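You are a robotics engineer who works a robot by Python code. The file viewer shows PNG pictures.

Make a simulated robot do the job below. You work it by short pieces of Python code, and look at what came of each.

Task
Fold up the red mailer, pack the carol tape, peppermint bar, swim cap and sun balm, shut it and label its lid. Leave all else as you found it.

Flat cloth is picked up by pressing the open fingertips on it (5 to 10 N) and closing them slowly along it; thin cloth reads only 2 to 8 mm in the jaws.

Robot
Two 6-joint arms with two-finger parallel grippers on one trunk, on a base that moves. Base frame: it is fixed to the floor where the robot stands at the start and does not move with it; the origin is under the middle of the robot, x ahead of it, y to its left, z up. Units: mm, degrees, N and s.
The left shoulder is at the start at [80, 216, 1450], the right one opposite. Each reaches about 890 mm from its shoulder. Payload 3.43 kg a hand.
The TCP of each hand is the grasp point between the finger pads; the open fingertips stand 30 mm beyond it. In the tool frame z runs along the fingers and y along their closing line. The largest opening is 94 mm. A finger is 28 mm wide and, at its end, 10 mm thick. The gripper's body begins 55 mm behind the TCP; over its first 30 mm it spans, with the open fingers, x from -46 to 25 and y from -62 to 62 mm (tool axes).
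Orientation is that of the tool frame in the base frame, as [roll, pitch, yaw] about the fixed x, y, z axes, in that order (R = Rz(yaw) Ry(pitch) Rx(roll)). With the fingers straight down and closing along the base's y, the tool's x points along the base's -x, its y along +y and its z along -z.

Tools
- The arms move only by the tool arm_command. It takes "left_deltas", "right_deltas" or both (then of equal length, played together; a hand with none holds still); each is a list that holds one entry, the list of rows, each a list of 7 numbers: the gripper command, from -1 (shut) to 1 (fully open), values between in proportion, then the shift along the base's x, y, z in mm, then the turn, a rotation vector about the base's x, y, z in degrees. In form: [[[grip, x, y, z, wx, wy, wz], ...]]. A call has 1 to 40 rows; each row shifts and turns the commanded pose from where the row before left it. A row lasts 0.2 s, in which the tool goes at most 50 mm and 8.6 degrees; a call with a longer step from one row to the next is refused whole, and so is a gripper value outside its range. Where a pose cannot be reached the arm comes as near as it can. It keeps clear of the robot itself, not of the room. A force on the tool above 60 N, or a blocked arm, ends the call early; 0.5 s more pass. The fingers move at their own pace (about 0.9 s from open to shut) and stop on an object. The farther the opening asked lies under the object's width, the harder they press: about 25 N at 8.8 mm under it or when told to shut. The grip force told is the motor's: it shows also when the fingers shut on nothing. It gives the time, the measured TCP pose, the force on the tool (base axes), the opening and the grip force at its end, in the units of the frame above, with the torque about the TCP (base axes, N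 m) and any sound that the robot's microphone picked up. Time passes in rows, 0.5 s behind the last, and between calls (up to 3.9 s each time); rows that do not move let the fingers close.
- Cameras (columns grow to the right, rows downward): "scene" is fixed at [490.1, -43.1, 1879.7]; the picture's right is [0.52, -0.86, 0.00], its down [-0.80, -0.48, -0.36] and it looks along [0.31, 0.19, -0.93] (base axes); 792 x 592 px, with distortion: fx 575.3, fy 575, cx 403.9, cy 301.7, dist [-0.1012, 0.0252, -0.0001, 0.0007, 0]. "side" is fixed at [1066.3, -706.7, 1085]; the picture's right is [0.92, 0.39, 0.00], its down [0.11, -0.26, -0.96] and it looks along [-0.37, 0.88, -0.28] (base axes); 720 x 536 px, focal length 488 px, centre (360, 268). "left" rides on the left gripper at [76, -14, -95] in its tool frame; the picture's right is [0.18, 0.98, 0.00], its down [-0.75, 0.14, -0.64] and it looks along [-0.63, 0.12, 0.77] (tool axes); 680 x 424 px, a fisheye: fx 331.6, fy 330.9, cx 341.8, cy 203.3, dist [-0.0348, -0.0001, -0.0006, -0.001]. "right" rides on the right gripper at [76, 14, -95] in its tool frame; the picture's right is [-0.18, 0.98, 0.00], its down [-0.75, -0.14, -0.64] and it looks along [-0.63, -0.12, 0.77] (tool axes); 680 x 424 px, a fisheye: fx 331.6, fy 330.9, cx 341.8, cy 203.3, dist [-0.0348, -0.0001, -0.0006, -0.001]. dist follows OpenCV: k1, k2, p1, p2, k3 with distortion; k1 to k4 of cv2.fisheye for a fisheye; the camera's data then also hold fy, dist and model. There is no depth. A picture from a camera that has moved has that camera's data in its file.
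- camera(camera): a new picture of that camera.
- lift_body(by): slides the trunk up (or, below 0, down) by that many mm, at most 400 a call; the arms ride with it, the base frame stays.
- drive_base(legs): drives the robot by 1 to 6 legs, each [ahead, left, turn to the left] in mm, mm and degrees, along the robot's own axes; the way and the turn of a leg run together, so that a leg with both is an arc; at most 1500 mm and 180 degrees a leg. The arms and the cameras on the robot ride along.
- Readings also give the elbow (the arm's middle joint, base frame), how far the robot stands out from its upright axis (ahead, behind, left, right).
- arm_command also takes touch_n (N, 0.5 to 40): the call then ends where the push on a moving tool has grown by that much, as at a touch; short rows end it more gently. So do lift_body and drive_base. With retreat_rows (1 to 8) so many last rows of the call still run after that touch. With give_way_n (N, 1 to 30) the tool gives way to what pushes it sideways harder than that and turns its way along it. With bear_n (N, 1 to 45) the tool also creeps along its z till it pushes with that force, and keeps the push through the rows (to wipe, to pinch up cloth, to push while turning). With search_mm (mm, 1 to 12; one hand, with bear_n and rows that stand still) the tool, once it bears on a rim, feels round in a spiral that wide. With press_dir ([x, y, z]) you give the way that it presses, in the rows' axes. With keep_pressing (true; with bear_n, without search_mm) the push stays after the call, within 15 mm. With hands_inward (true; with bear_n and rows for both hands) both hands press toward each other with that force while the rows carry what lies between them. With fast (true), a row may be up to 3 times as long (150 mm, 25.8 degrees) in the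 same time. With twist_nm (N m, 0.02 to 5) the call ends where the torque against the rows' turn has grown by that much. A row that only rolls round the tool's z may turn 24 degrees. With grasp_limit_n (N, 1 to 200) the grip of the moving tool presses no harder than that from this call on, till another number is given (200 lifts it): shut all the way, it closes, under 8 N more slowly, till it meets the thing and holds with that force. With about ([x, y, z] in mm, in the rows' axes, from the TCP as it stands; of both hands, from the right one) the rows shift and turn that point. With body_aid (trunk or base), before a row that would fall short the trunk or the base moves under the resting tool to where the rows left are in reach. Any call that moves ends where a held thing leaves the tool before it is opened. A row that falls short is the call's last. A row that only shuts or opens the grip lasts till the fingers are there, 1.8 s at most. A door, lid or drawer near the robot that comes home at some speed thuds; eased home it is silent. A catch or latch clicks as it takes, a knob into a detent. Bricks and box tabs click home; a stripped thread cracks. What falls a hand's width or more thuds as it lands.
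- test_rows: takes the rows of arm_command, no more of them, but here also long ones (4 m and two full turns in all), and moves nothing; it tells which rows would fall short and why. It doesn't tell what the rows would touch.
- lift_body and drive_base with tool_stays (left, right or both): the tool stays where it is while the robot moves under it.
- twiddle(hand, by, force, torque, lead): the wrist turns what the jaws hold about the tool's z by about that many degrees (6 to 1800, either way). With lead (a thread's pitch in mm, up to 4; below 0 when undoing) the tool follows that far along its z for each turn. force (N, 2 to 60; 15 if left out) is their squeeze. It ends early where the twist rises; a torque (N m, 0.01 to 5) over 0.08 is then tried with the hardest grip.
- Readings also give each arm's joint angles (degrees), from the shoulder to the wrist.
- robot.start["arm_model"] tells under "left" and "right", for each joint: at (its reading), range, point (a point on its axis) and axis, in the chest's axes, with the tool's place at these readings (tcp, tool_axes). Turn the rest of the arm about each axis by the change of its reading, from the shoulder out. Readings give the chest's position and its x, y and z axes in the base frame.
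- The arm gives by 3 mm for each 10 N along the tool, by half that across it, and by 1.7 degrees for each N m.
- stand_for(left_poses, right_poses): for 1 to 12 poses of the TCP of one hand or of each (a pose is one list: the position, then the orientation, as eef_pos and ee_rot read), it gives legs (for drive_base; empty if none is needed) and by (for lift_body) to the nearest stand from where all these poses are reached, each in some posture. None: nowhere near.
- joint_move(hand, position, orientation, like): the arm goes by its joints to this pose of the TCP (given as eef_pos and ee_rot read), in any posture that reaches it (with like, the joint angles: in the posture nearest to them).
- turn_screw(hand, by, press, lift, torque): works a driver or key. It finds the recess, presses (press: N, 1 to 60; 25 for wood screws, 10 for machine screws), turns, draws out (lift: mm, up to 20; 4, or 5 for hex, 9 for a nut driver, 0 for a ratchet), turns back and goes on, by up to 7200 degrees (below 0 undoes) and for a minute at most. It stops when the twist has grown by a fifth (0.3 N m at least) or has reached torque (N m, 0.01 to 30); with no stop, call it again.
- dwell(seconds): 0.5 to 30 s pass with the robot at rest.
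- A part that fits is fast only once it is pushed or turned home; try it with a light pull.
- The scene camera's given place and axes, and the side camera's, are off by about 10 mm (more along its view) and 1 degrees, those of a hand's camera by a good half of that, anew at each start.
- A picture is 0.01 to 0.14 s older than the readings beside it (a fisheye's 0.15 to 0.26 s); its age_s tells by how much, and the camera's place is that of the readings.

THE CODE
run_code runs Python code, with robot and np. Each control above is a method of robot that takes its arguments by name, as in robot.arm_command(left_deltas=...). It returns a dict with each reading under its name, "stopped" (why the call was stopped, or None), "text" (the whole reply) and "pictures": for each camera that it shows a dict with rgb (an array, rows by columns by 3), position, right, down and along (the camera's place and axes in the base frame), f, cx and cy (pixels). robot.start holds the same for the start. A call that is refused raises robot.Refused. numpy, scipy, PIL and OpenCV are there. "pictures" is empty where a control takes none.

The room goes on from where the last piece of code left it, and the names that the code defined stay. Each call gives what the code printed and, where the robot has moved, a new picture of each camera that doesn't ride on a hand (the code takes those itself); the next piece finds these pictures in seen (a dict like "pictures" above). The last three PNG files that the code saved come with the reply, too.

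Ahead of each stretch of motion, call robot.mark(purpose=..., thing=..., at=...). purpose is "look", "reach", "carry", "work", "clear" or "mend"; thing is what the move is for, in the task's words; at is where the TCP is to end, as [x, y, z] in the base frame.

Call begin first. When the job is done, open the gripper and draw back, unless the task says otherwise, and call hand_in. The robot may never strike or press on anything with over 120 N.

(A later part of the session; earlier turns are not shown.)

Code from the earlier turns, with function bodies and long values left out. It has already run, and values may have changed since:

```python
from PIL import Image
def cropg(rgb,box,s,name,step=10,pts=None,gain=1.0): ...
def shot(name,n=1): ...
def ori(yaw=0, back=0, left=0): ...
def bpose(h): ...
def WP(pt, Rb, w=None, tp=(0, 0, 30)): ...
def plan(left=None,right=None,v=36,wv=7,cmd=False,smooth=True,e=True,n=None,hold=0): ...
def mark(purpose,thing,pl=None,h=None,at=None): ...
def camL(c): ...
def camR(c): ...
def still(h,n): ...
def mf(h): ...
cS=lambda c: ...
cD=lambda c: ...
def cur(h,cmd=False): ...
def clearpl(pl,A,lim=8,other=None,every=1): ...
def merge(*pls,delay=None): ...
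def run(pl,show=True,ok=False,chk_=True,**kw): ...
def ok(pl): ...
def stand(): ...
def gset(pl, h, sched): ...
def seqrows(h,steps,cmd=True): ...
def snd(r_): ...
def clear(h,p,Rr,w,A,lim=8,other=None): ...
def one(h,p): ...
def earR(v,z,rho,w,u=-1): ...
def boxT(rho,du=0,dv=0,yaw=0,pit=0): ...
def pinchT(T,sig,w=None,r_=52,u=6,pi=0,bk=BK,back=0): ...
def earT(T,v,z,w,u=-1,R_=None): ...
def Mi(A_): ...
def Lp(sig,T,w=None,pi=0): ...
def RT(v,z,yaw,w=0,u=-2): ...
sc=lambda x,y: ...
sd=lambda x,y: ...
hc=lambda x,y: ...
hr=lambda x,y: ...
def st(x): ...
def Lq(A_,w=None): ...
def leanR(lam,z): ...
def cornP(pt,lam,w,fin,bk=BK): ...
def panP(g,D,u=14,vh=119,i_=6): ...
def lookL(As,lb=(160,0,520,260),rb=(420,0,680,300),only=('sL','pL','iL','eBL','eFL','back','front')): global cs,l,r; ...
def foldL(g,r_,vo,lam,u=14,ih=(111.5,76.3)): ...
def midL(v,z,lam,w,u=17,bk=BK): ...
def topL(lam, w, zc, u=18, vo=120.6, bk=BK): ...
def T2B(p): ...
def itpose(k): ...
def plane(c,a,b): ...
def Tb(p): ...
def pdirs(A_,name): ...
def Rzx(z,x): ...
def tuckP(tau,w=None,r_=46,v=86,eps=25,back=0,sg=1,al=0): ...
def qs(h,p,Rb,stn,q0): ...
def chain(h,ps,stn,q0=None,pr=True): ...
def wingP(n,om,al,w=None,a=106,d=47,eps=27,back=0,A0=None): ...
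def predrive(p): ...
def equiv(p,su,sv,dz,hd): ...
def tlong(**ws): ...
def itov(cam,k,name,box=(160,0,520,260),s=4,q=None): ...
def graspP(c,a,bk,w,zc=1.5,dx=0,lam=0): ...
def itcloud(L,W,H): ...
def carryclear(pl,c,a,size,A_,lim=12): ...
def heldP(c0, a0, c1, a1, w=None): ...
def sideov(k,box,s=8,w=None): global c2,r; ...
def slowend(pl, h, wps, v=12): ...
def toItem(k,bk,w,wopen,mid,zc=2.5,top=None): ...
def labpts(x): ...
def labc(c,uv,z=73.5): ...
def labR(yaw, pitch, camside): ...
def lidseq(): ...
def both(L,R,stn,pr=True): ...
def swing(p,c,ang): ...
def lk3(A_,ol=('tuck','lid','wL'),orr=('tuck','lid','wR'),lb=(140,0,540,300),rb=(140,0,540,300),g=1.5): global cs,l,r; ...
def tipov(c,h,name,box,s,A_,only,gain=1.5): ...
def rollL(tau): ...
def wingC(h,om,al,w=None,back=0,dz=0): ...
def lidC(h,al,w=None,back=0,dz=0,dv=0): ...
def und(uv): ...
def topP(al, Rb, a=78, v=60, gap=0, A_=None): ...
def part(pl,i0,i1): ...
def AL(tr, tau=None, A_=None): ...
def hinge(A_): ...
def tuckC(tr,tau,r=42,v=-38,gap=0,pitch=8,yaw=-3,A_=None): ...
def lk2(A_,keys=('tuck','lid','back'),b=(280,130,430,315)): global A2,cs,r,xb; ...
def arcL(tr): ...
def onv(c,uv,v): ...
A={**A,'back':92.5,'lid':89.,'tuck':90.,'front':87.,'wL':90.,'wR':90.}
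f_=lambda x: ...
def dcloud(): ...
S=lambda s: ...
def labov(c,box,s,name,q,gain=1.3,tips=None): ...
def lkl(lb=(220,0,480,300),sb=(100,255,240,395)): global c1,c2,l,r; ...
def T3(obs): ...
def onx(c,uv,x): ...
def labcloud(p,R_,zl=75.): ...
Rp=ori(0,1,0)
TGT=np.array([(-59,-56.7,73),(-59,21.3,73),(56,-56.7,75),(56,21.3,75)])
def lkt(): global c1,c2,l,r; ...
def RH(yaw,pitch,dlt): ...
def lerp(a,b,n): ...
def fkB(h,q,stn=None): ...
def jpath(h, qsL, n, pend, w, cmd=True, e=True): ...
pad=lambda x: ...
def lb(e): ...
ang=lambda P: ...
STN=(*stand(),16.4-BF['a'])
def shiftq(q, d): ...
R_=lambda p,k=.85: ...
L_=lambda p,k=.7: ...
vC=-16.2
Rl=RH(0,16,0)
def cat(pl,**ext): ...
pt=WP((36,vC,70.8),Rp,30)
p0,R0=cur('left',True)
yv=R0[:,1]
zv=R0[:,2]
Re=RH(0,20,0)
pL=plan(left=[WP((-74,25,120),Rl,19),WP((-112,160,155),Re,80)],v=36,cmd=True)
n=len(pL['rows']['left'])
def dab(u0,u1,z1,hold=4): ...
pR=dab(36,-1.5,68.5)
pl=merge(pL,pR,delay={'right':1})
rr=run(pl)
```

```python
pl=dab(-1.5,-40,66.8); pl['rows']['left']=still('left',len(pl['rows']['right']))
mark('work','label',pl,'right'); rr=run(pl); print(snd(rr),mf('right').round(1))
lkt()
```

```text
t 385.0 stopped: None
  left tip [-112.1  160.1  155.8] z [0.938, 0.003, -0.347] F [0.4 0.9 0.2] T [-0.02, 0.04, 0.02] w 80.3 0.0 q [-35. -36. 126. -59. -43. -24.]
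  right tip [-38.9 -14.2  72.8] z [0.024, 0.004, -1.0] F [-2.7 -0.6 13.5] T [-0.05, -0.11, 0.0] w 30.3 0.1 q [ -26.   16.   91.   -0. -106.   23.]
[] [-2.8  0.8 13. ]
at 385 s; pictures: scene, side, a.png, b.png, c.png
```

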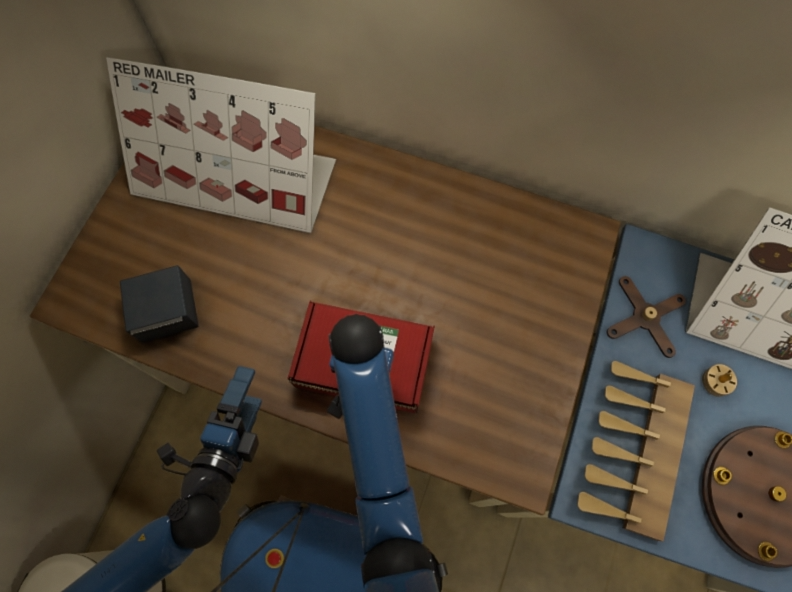

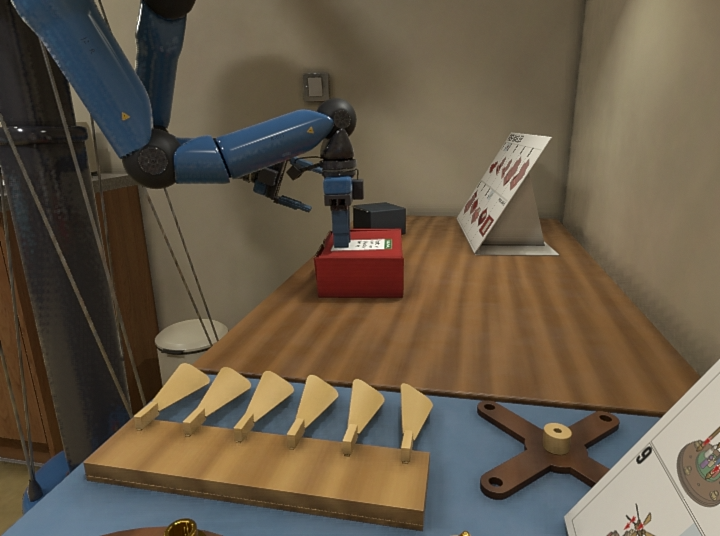

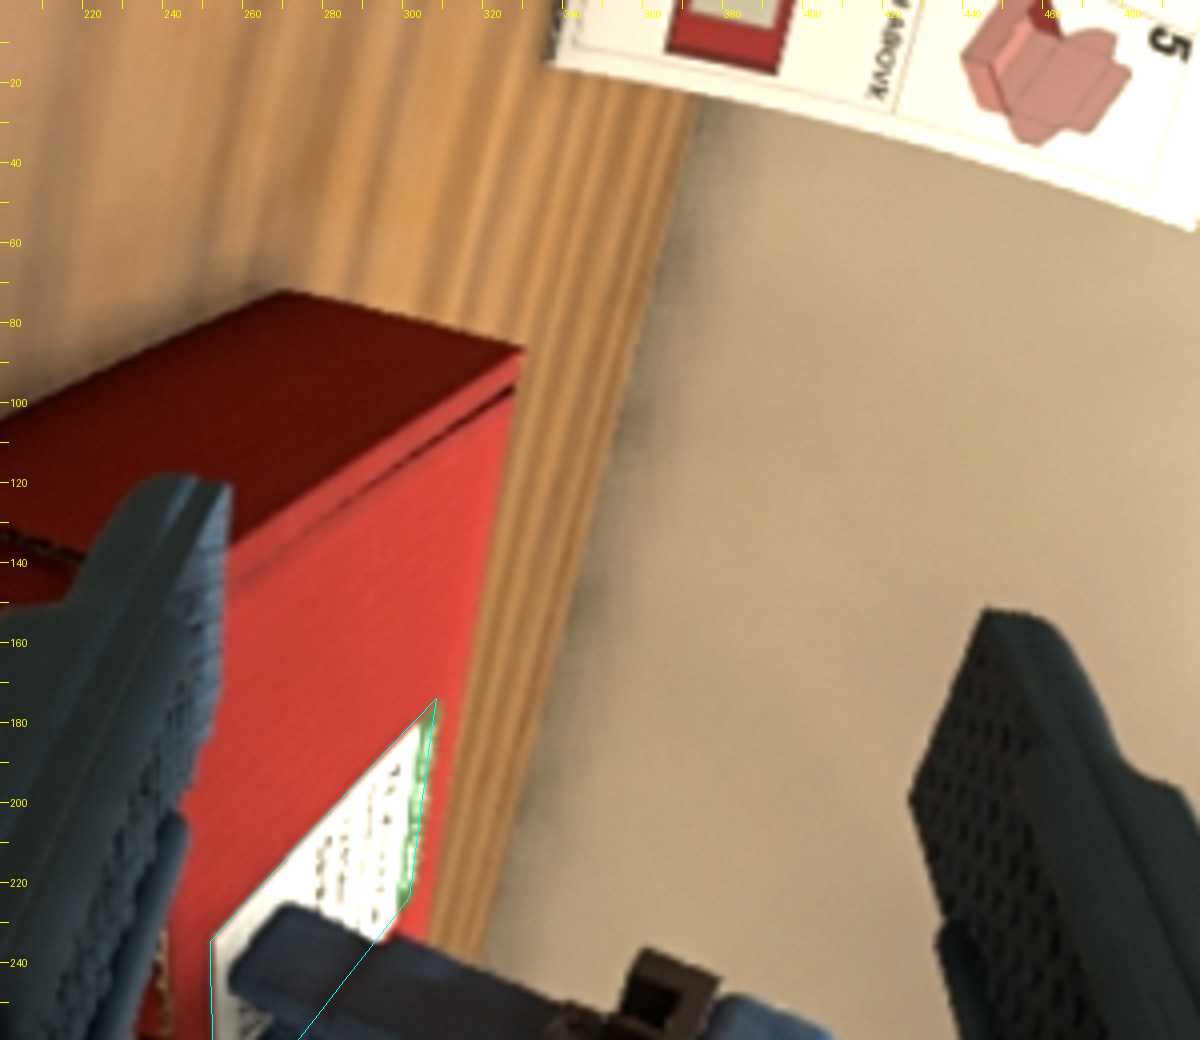

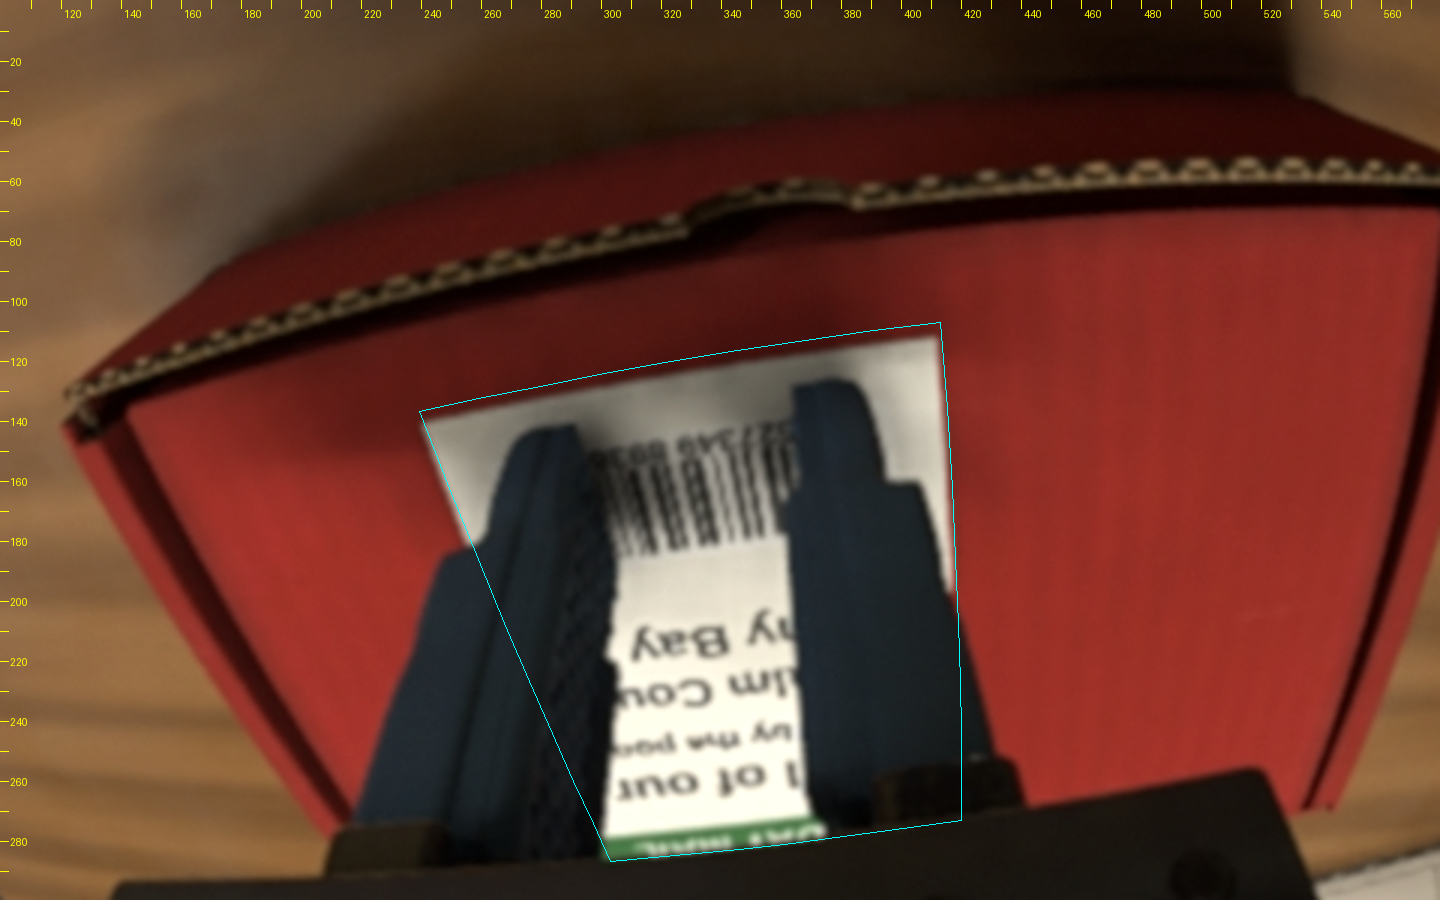

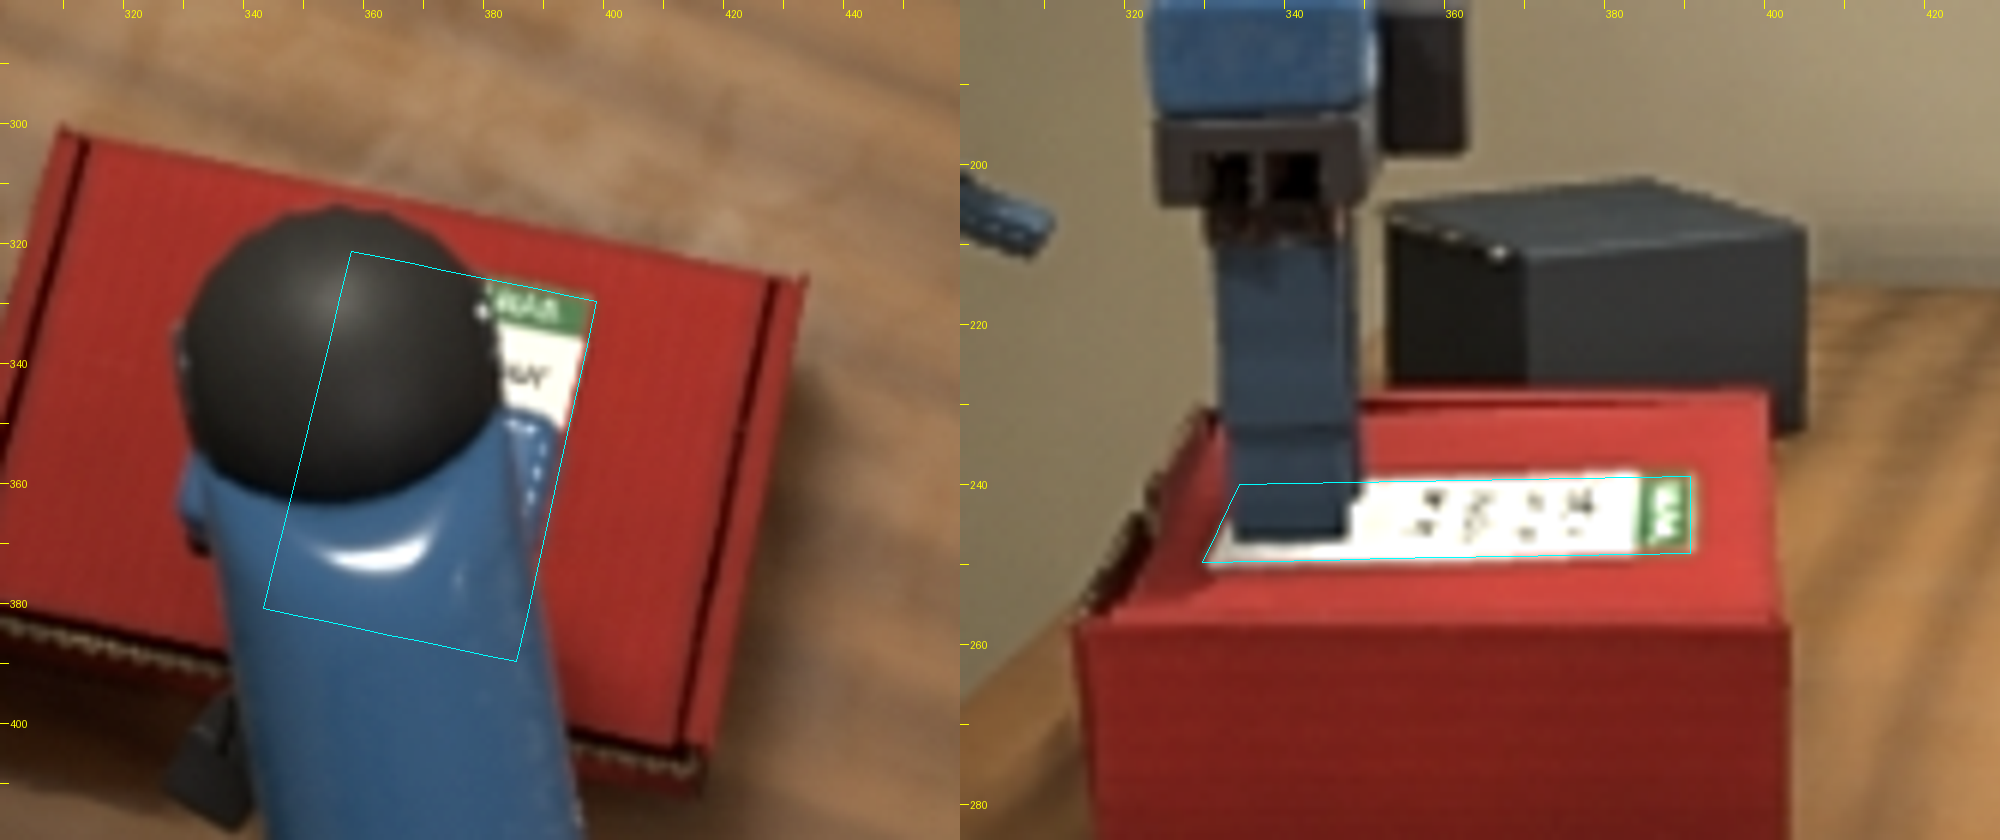

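```python
pl=dab(-40,36,69.0); pl['rows']['left']=still('left',len(pl['rows']['right']))
mark('work','label',pl,'right'); rr=run(pl); print(snd(rr),mf('right').round(1))
# plan the way out (not run yet)
for end in((10,-190,170),(0,-200,160)):
    Ro=ori(0,12,-15); pR=plan(right=[WP((35,vC,100),Rp,30),WP((25,-80,145),ori(0,6,-6),80),WP(end,Ro,80)],v=38,cmd=True)
    print(end,ok(pR),len(pR['rows']['right'])); chain('right',[WP(end,Ro)],STN); clearpl(pR,A,8)
```

```text
t 387.7 stopped: None
  left tip [-112.1  160.   155.8] z [0.938, 0.003, -0.347] F [ 0.3 -0.7  0. ] T [-0.02, -0.0, 0.01] w 80.3 0.1 q [-35. -36. 126. -59. -43. -24.]
  right tip [ 36.2 -15.5  75. ] z [0.028, 0.002, -1.0] F [-2.2 -0.7 11.8] T [-0.1, -0.14, 0.02] w 30.4 0.0 q [ -23.   28.   73.   -0. -100.   19.]
[] [-0.8 -1.3 11.8]
(10, -190, 170) True 8
   right [5, 17, 106, 18, -112, -1]
right 0 [ 36. -16.  69.] [(-4, 'tip+', 'lid')]
(0, -200, 160) True 8
   right [6, 15, 107, 18, -111, -3]
right 0 [ 36. -16.  69.] [(-4, 'tip+', 'lid')]
at 388 s; pictures: scene, side
```

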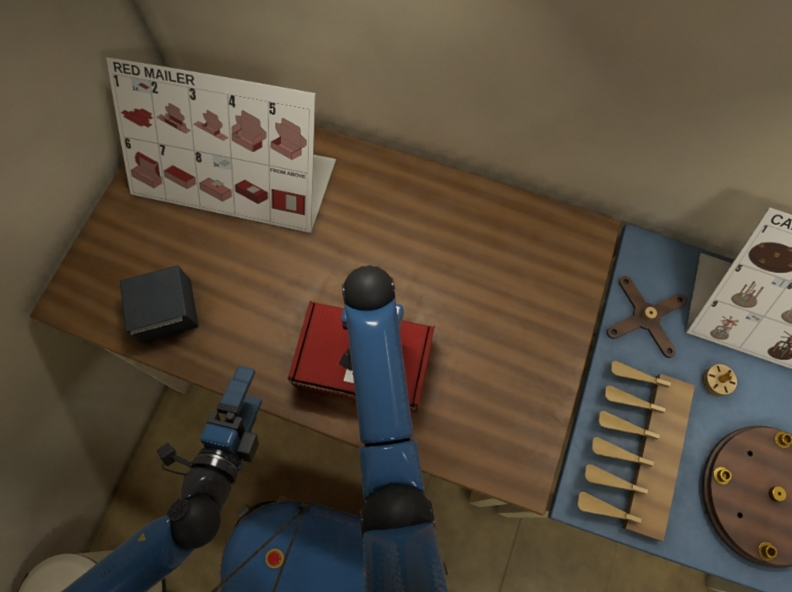

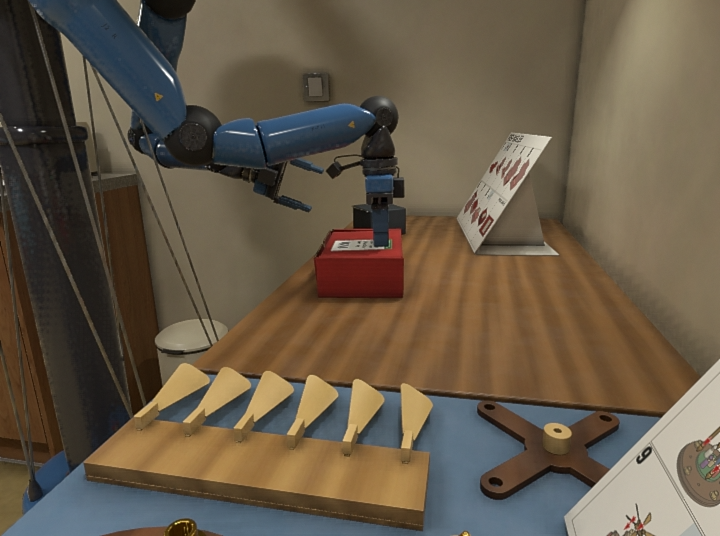

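```python
gset(pR,'right',[(0,30),(3,80)])
print([(p+30*R_[:,2]).round(0).tolist() for p,R_ in zip(*pR['sm']['right'][:2])])
mark('clear','label',pR,'right'); rr=run(pR); print(snd(rr))
c1=cS(shot('scene',5)); c2=cD(shot('side',5)); l=camL(shot('left',3)); r=camR(shot('right',3))
a=np.array(cropg(c1['rgb'],(275,290,445,420),6,'a.png',gain=1.2)); b=np.array(cropg(c2['rgb'],(300,205,420,305),7.8,'a.png',gain=1.2))
H=max(a.shape[0],b.shape[0]); Image.fromarray(np.hstack([pad(a),pad(b)])).save('a.png')
cropg(r['rgb'],(0,0,680,424),2.5,'b.png',step=20,gain=1.1)
s0_=robot.start['pictures']['scene']['rgb']; Image.fromarray(np.hstack([s0_,c1['rgb']])).save('c.png')
```

```text
[[36.0, -16.0, 69.0], [36.0, -16.0, 87.0], [34.0, -24.0, 117.0], [28.0, -60.0, 138.0], [22.0, -94.0, 148.0], [16.0, -127.0, 154.0], [8.0, -163.0, 158.0], [3.0, -189.0, 160.0], [0.0, -200.0, 160.0]]
t 389.8 stopped: None
  left tip [-112.3  159.1  154.6] z [0.937, 0.003, -0.349] F [0.7 0.6 0.5] T [-0.01, 0.0, 0.01] w 80.3 0.1 q [-35. -36. 126. -59. -43. -24.]
  right tip [   0.4 -199.5  161.3] z [0.2, 0.261, -0.944] F [0.  0.7 0.9] T [0.02, -0.03, -0.01] w 79.8 0.0 q [   6.   15.  107.   18. -111.   -3.]
[]
at 390 s; pictures: scene, side, a.png, b.png, c.png
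```

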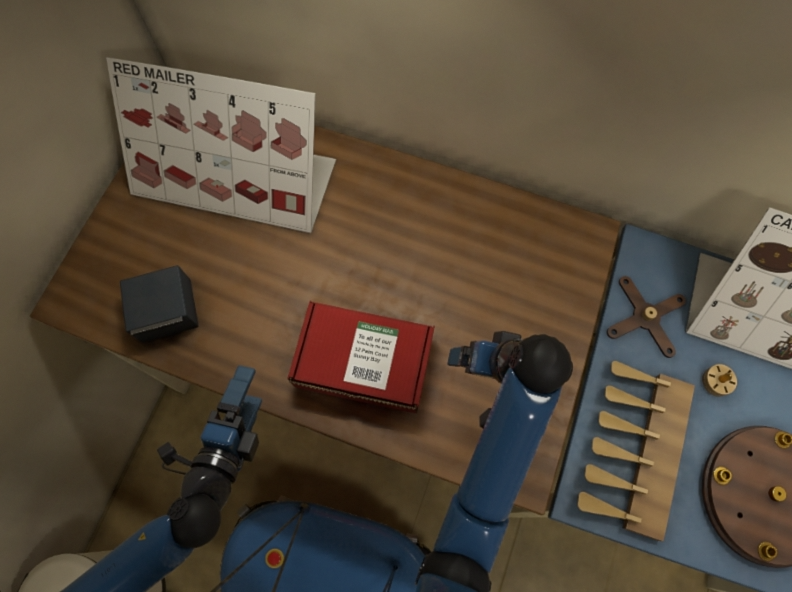

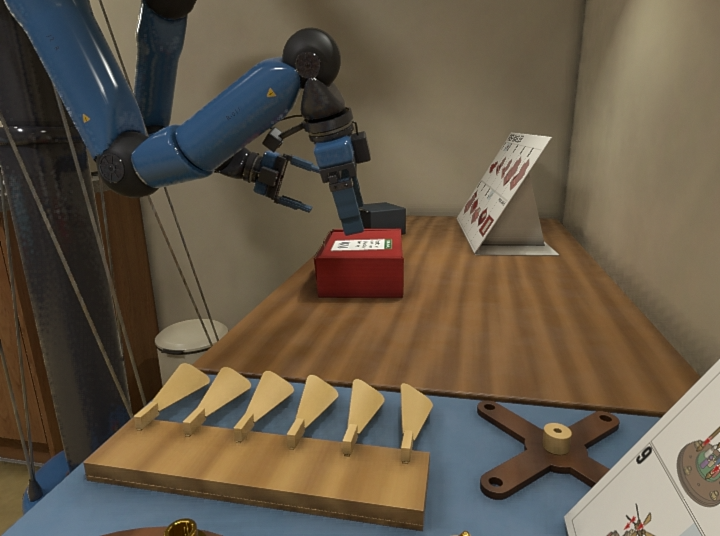

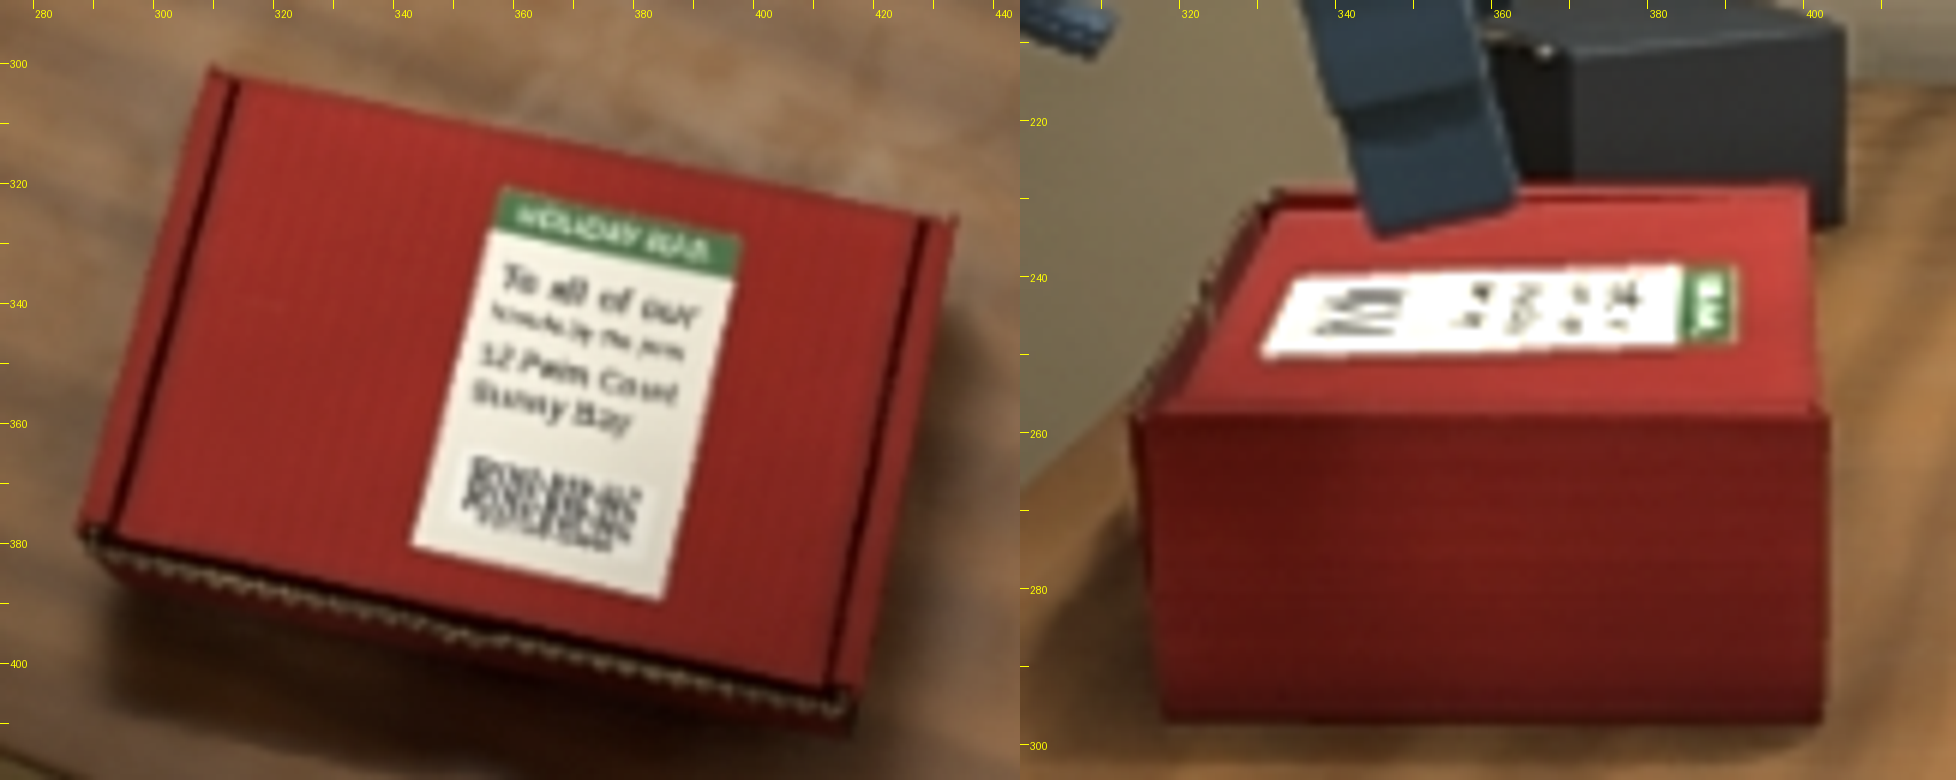

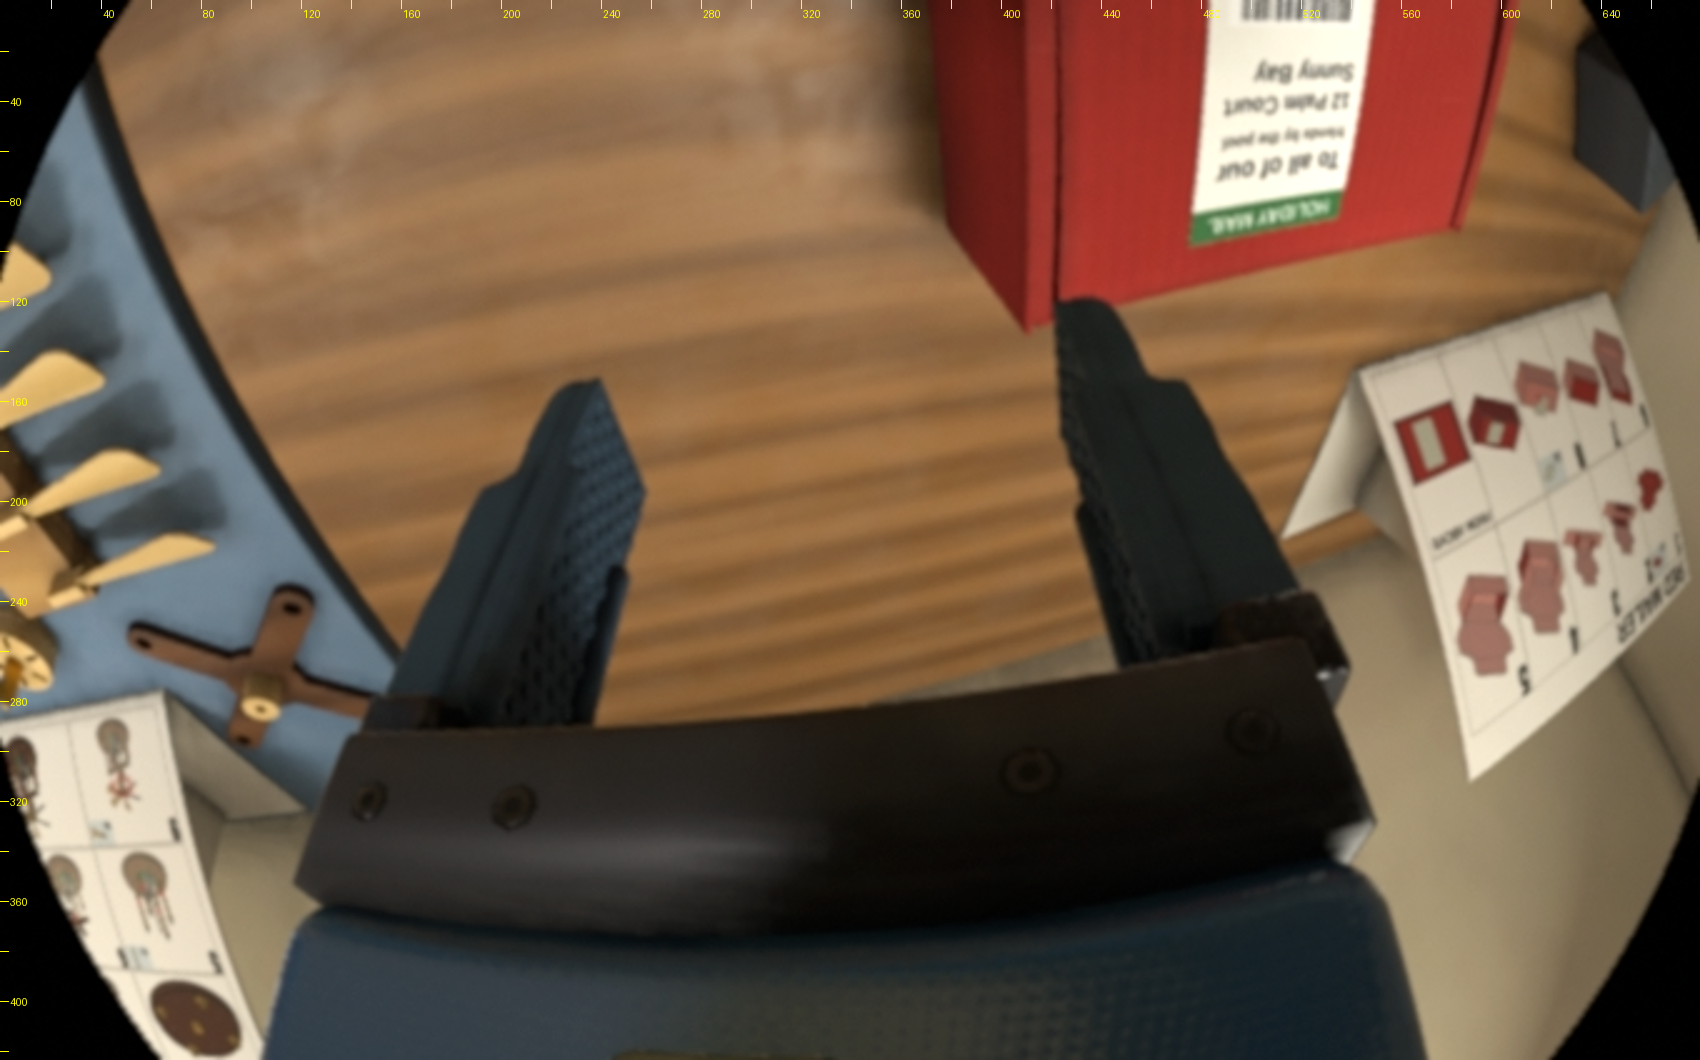

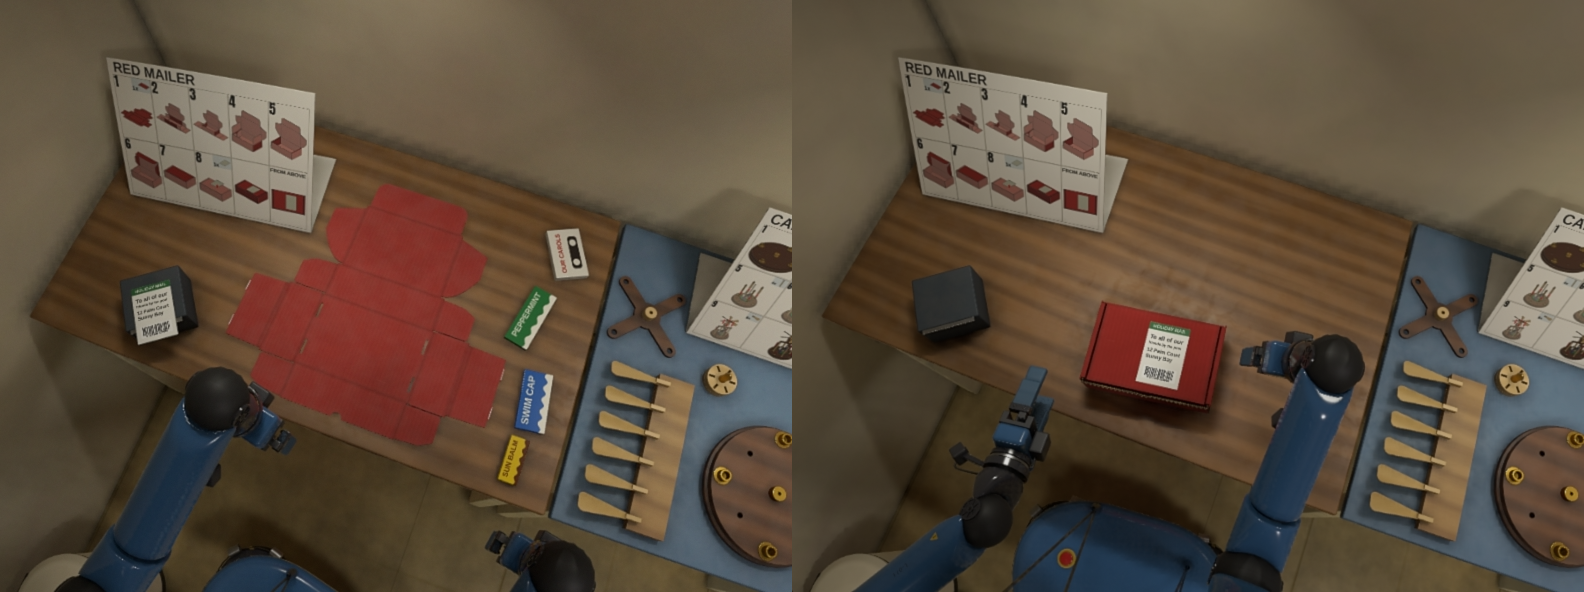

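```python
c1=cS(shot('scene',4)); c2=cD(shot('side',4))
for n,a_,b_ in(('label near-left',(342.8,380.3),(335,240.2)),('label near-right',(385,389.2),(330.2,250.2)),('label far-left',(357.8,320.3),(391.3,238.6)),('label far-right',(398,329),(391.5,248.6)),
               ('box back-left',(309.5,301),(400.5,228)),('box back-right',(434,325.5),(403,257.8)),('lid front-left',(294,378.3),(333.5,231.3))):
    print(n,T3([(c1,a_),(c2,b_)]))
print(TGT); print(clear('left',*bpose('left'),80,A,150)[:1],clear('right',*bpose('right'),80,A,150)[:1])
a=np.array(cropg(c1['rgb'],(262,165,322,228),12,'a.png',gain=1.5)); b=np.array(cropg(c1['rgb'],(275,290,445,420),5.8,'a.png',gain=1.2))
H=max(a.shape[0],b.shape[0]); Image.fromarray(np.hstack([pad(a),pad(b)])).save('a.png')
```

```text
label near-left (array([-57.9,  22.8,  72.2]), [[-0.0, -0.1], [0.0, 0.0]])
label near-right (array([-58.2, -55.3,  71.8]), [[-0.0, 0.2], [0.2, -0.0]])
label far-left (array([57.4, 22.2, 75.7]), [[-0.0, 0.2], [0.2, -0.0]])
label far-right (array([ 57.2, -54.5,  74.6]), [[-0.0, -0.0], [0.0, 0.0]])
box back-left (array([ 76.9, 120.7,  75.9]), [[0.0, -0.4], [-0.3, 0.1]])
box back-right (array([  77.5, -118.7,   74.8]), [[-0.0, 0.1], [0.2, -0.0]])
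lid front-left (array([-71.9, 110.8,  71. ]), [[0.0, -0.6], [-0.4, 0.1]])
[[-59.  -56.7  73. ]
 [-59.   21.3  73. ]
 [ 56.  -56.7  75. ]
 [ 56.   21.3  75. ]]
[(64, 'tip-', 'front')] [(98, 'tip+', 'pR')]
at 390 s; pictures: a.png
```

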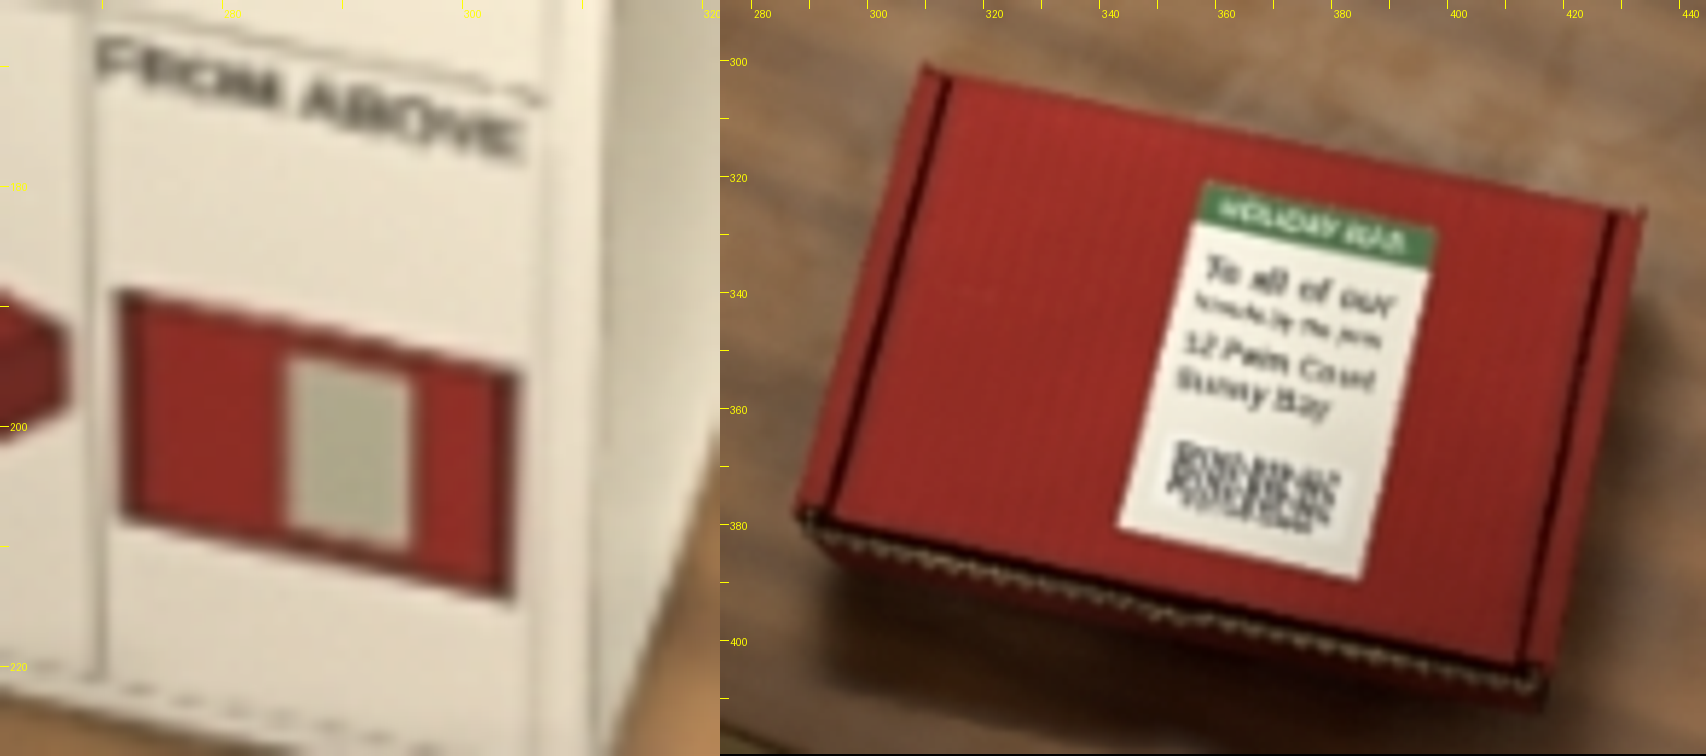

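Request:
hand_in()

```text
Handed in.
```

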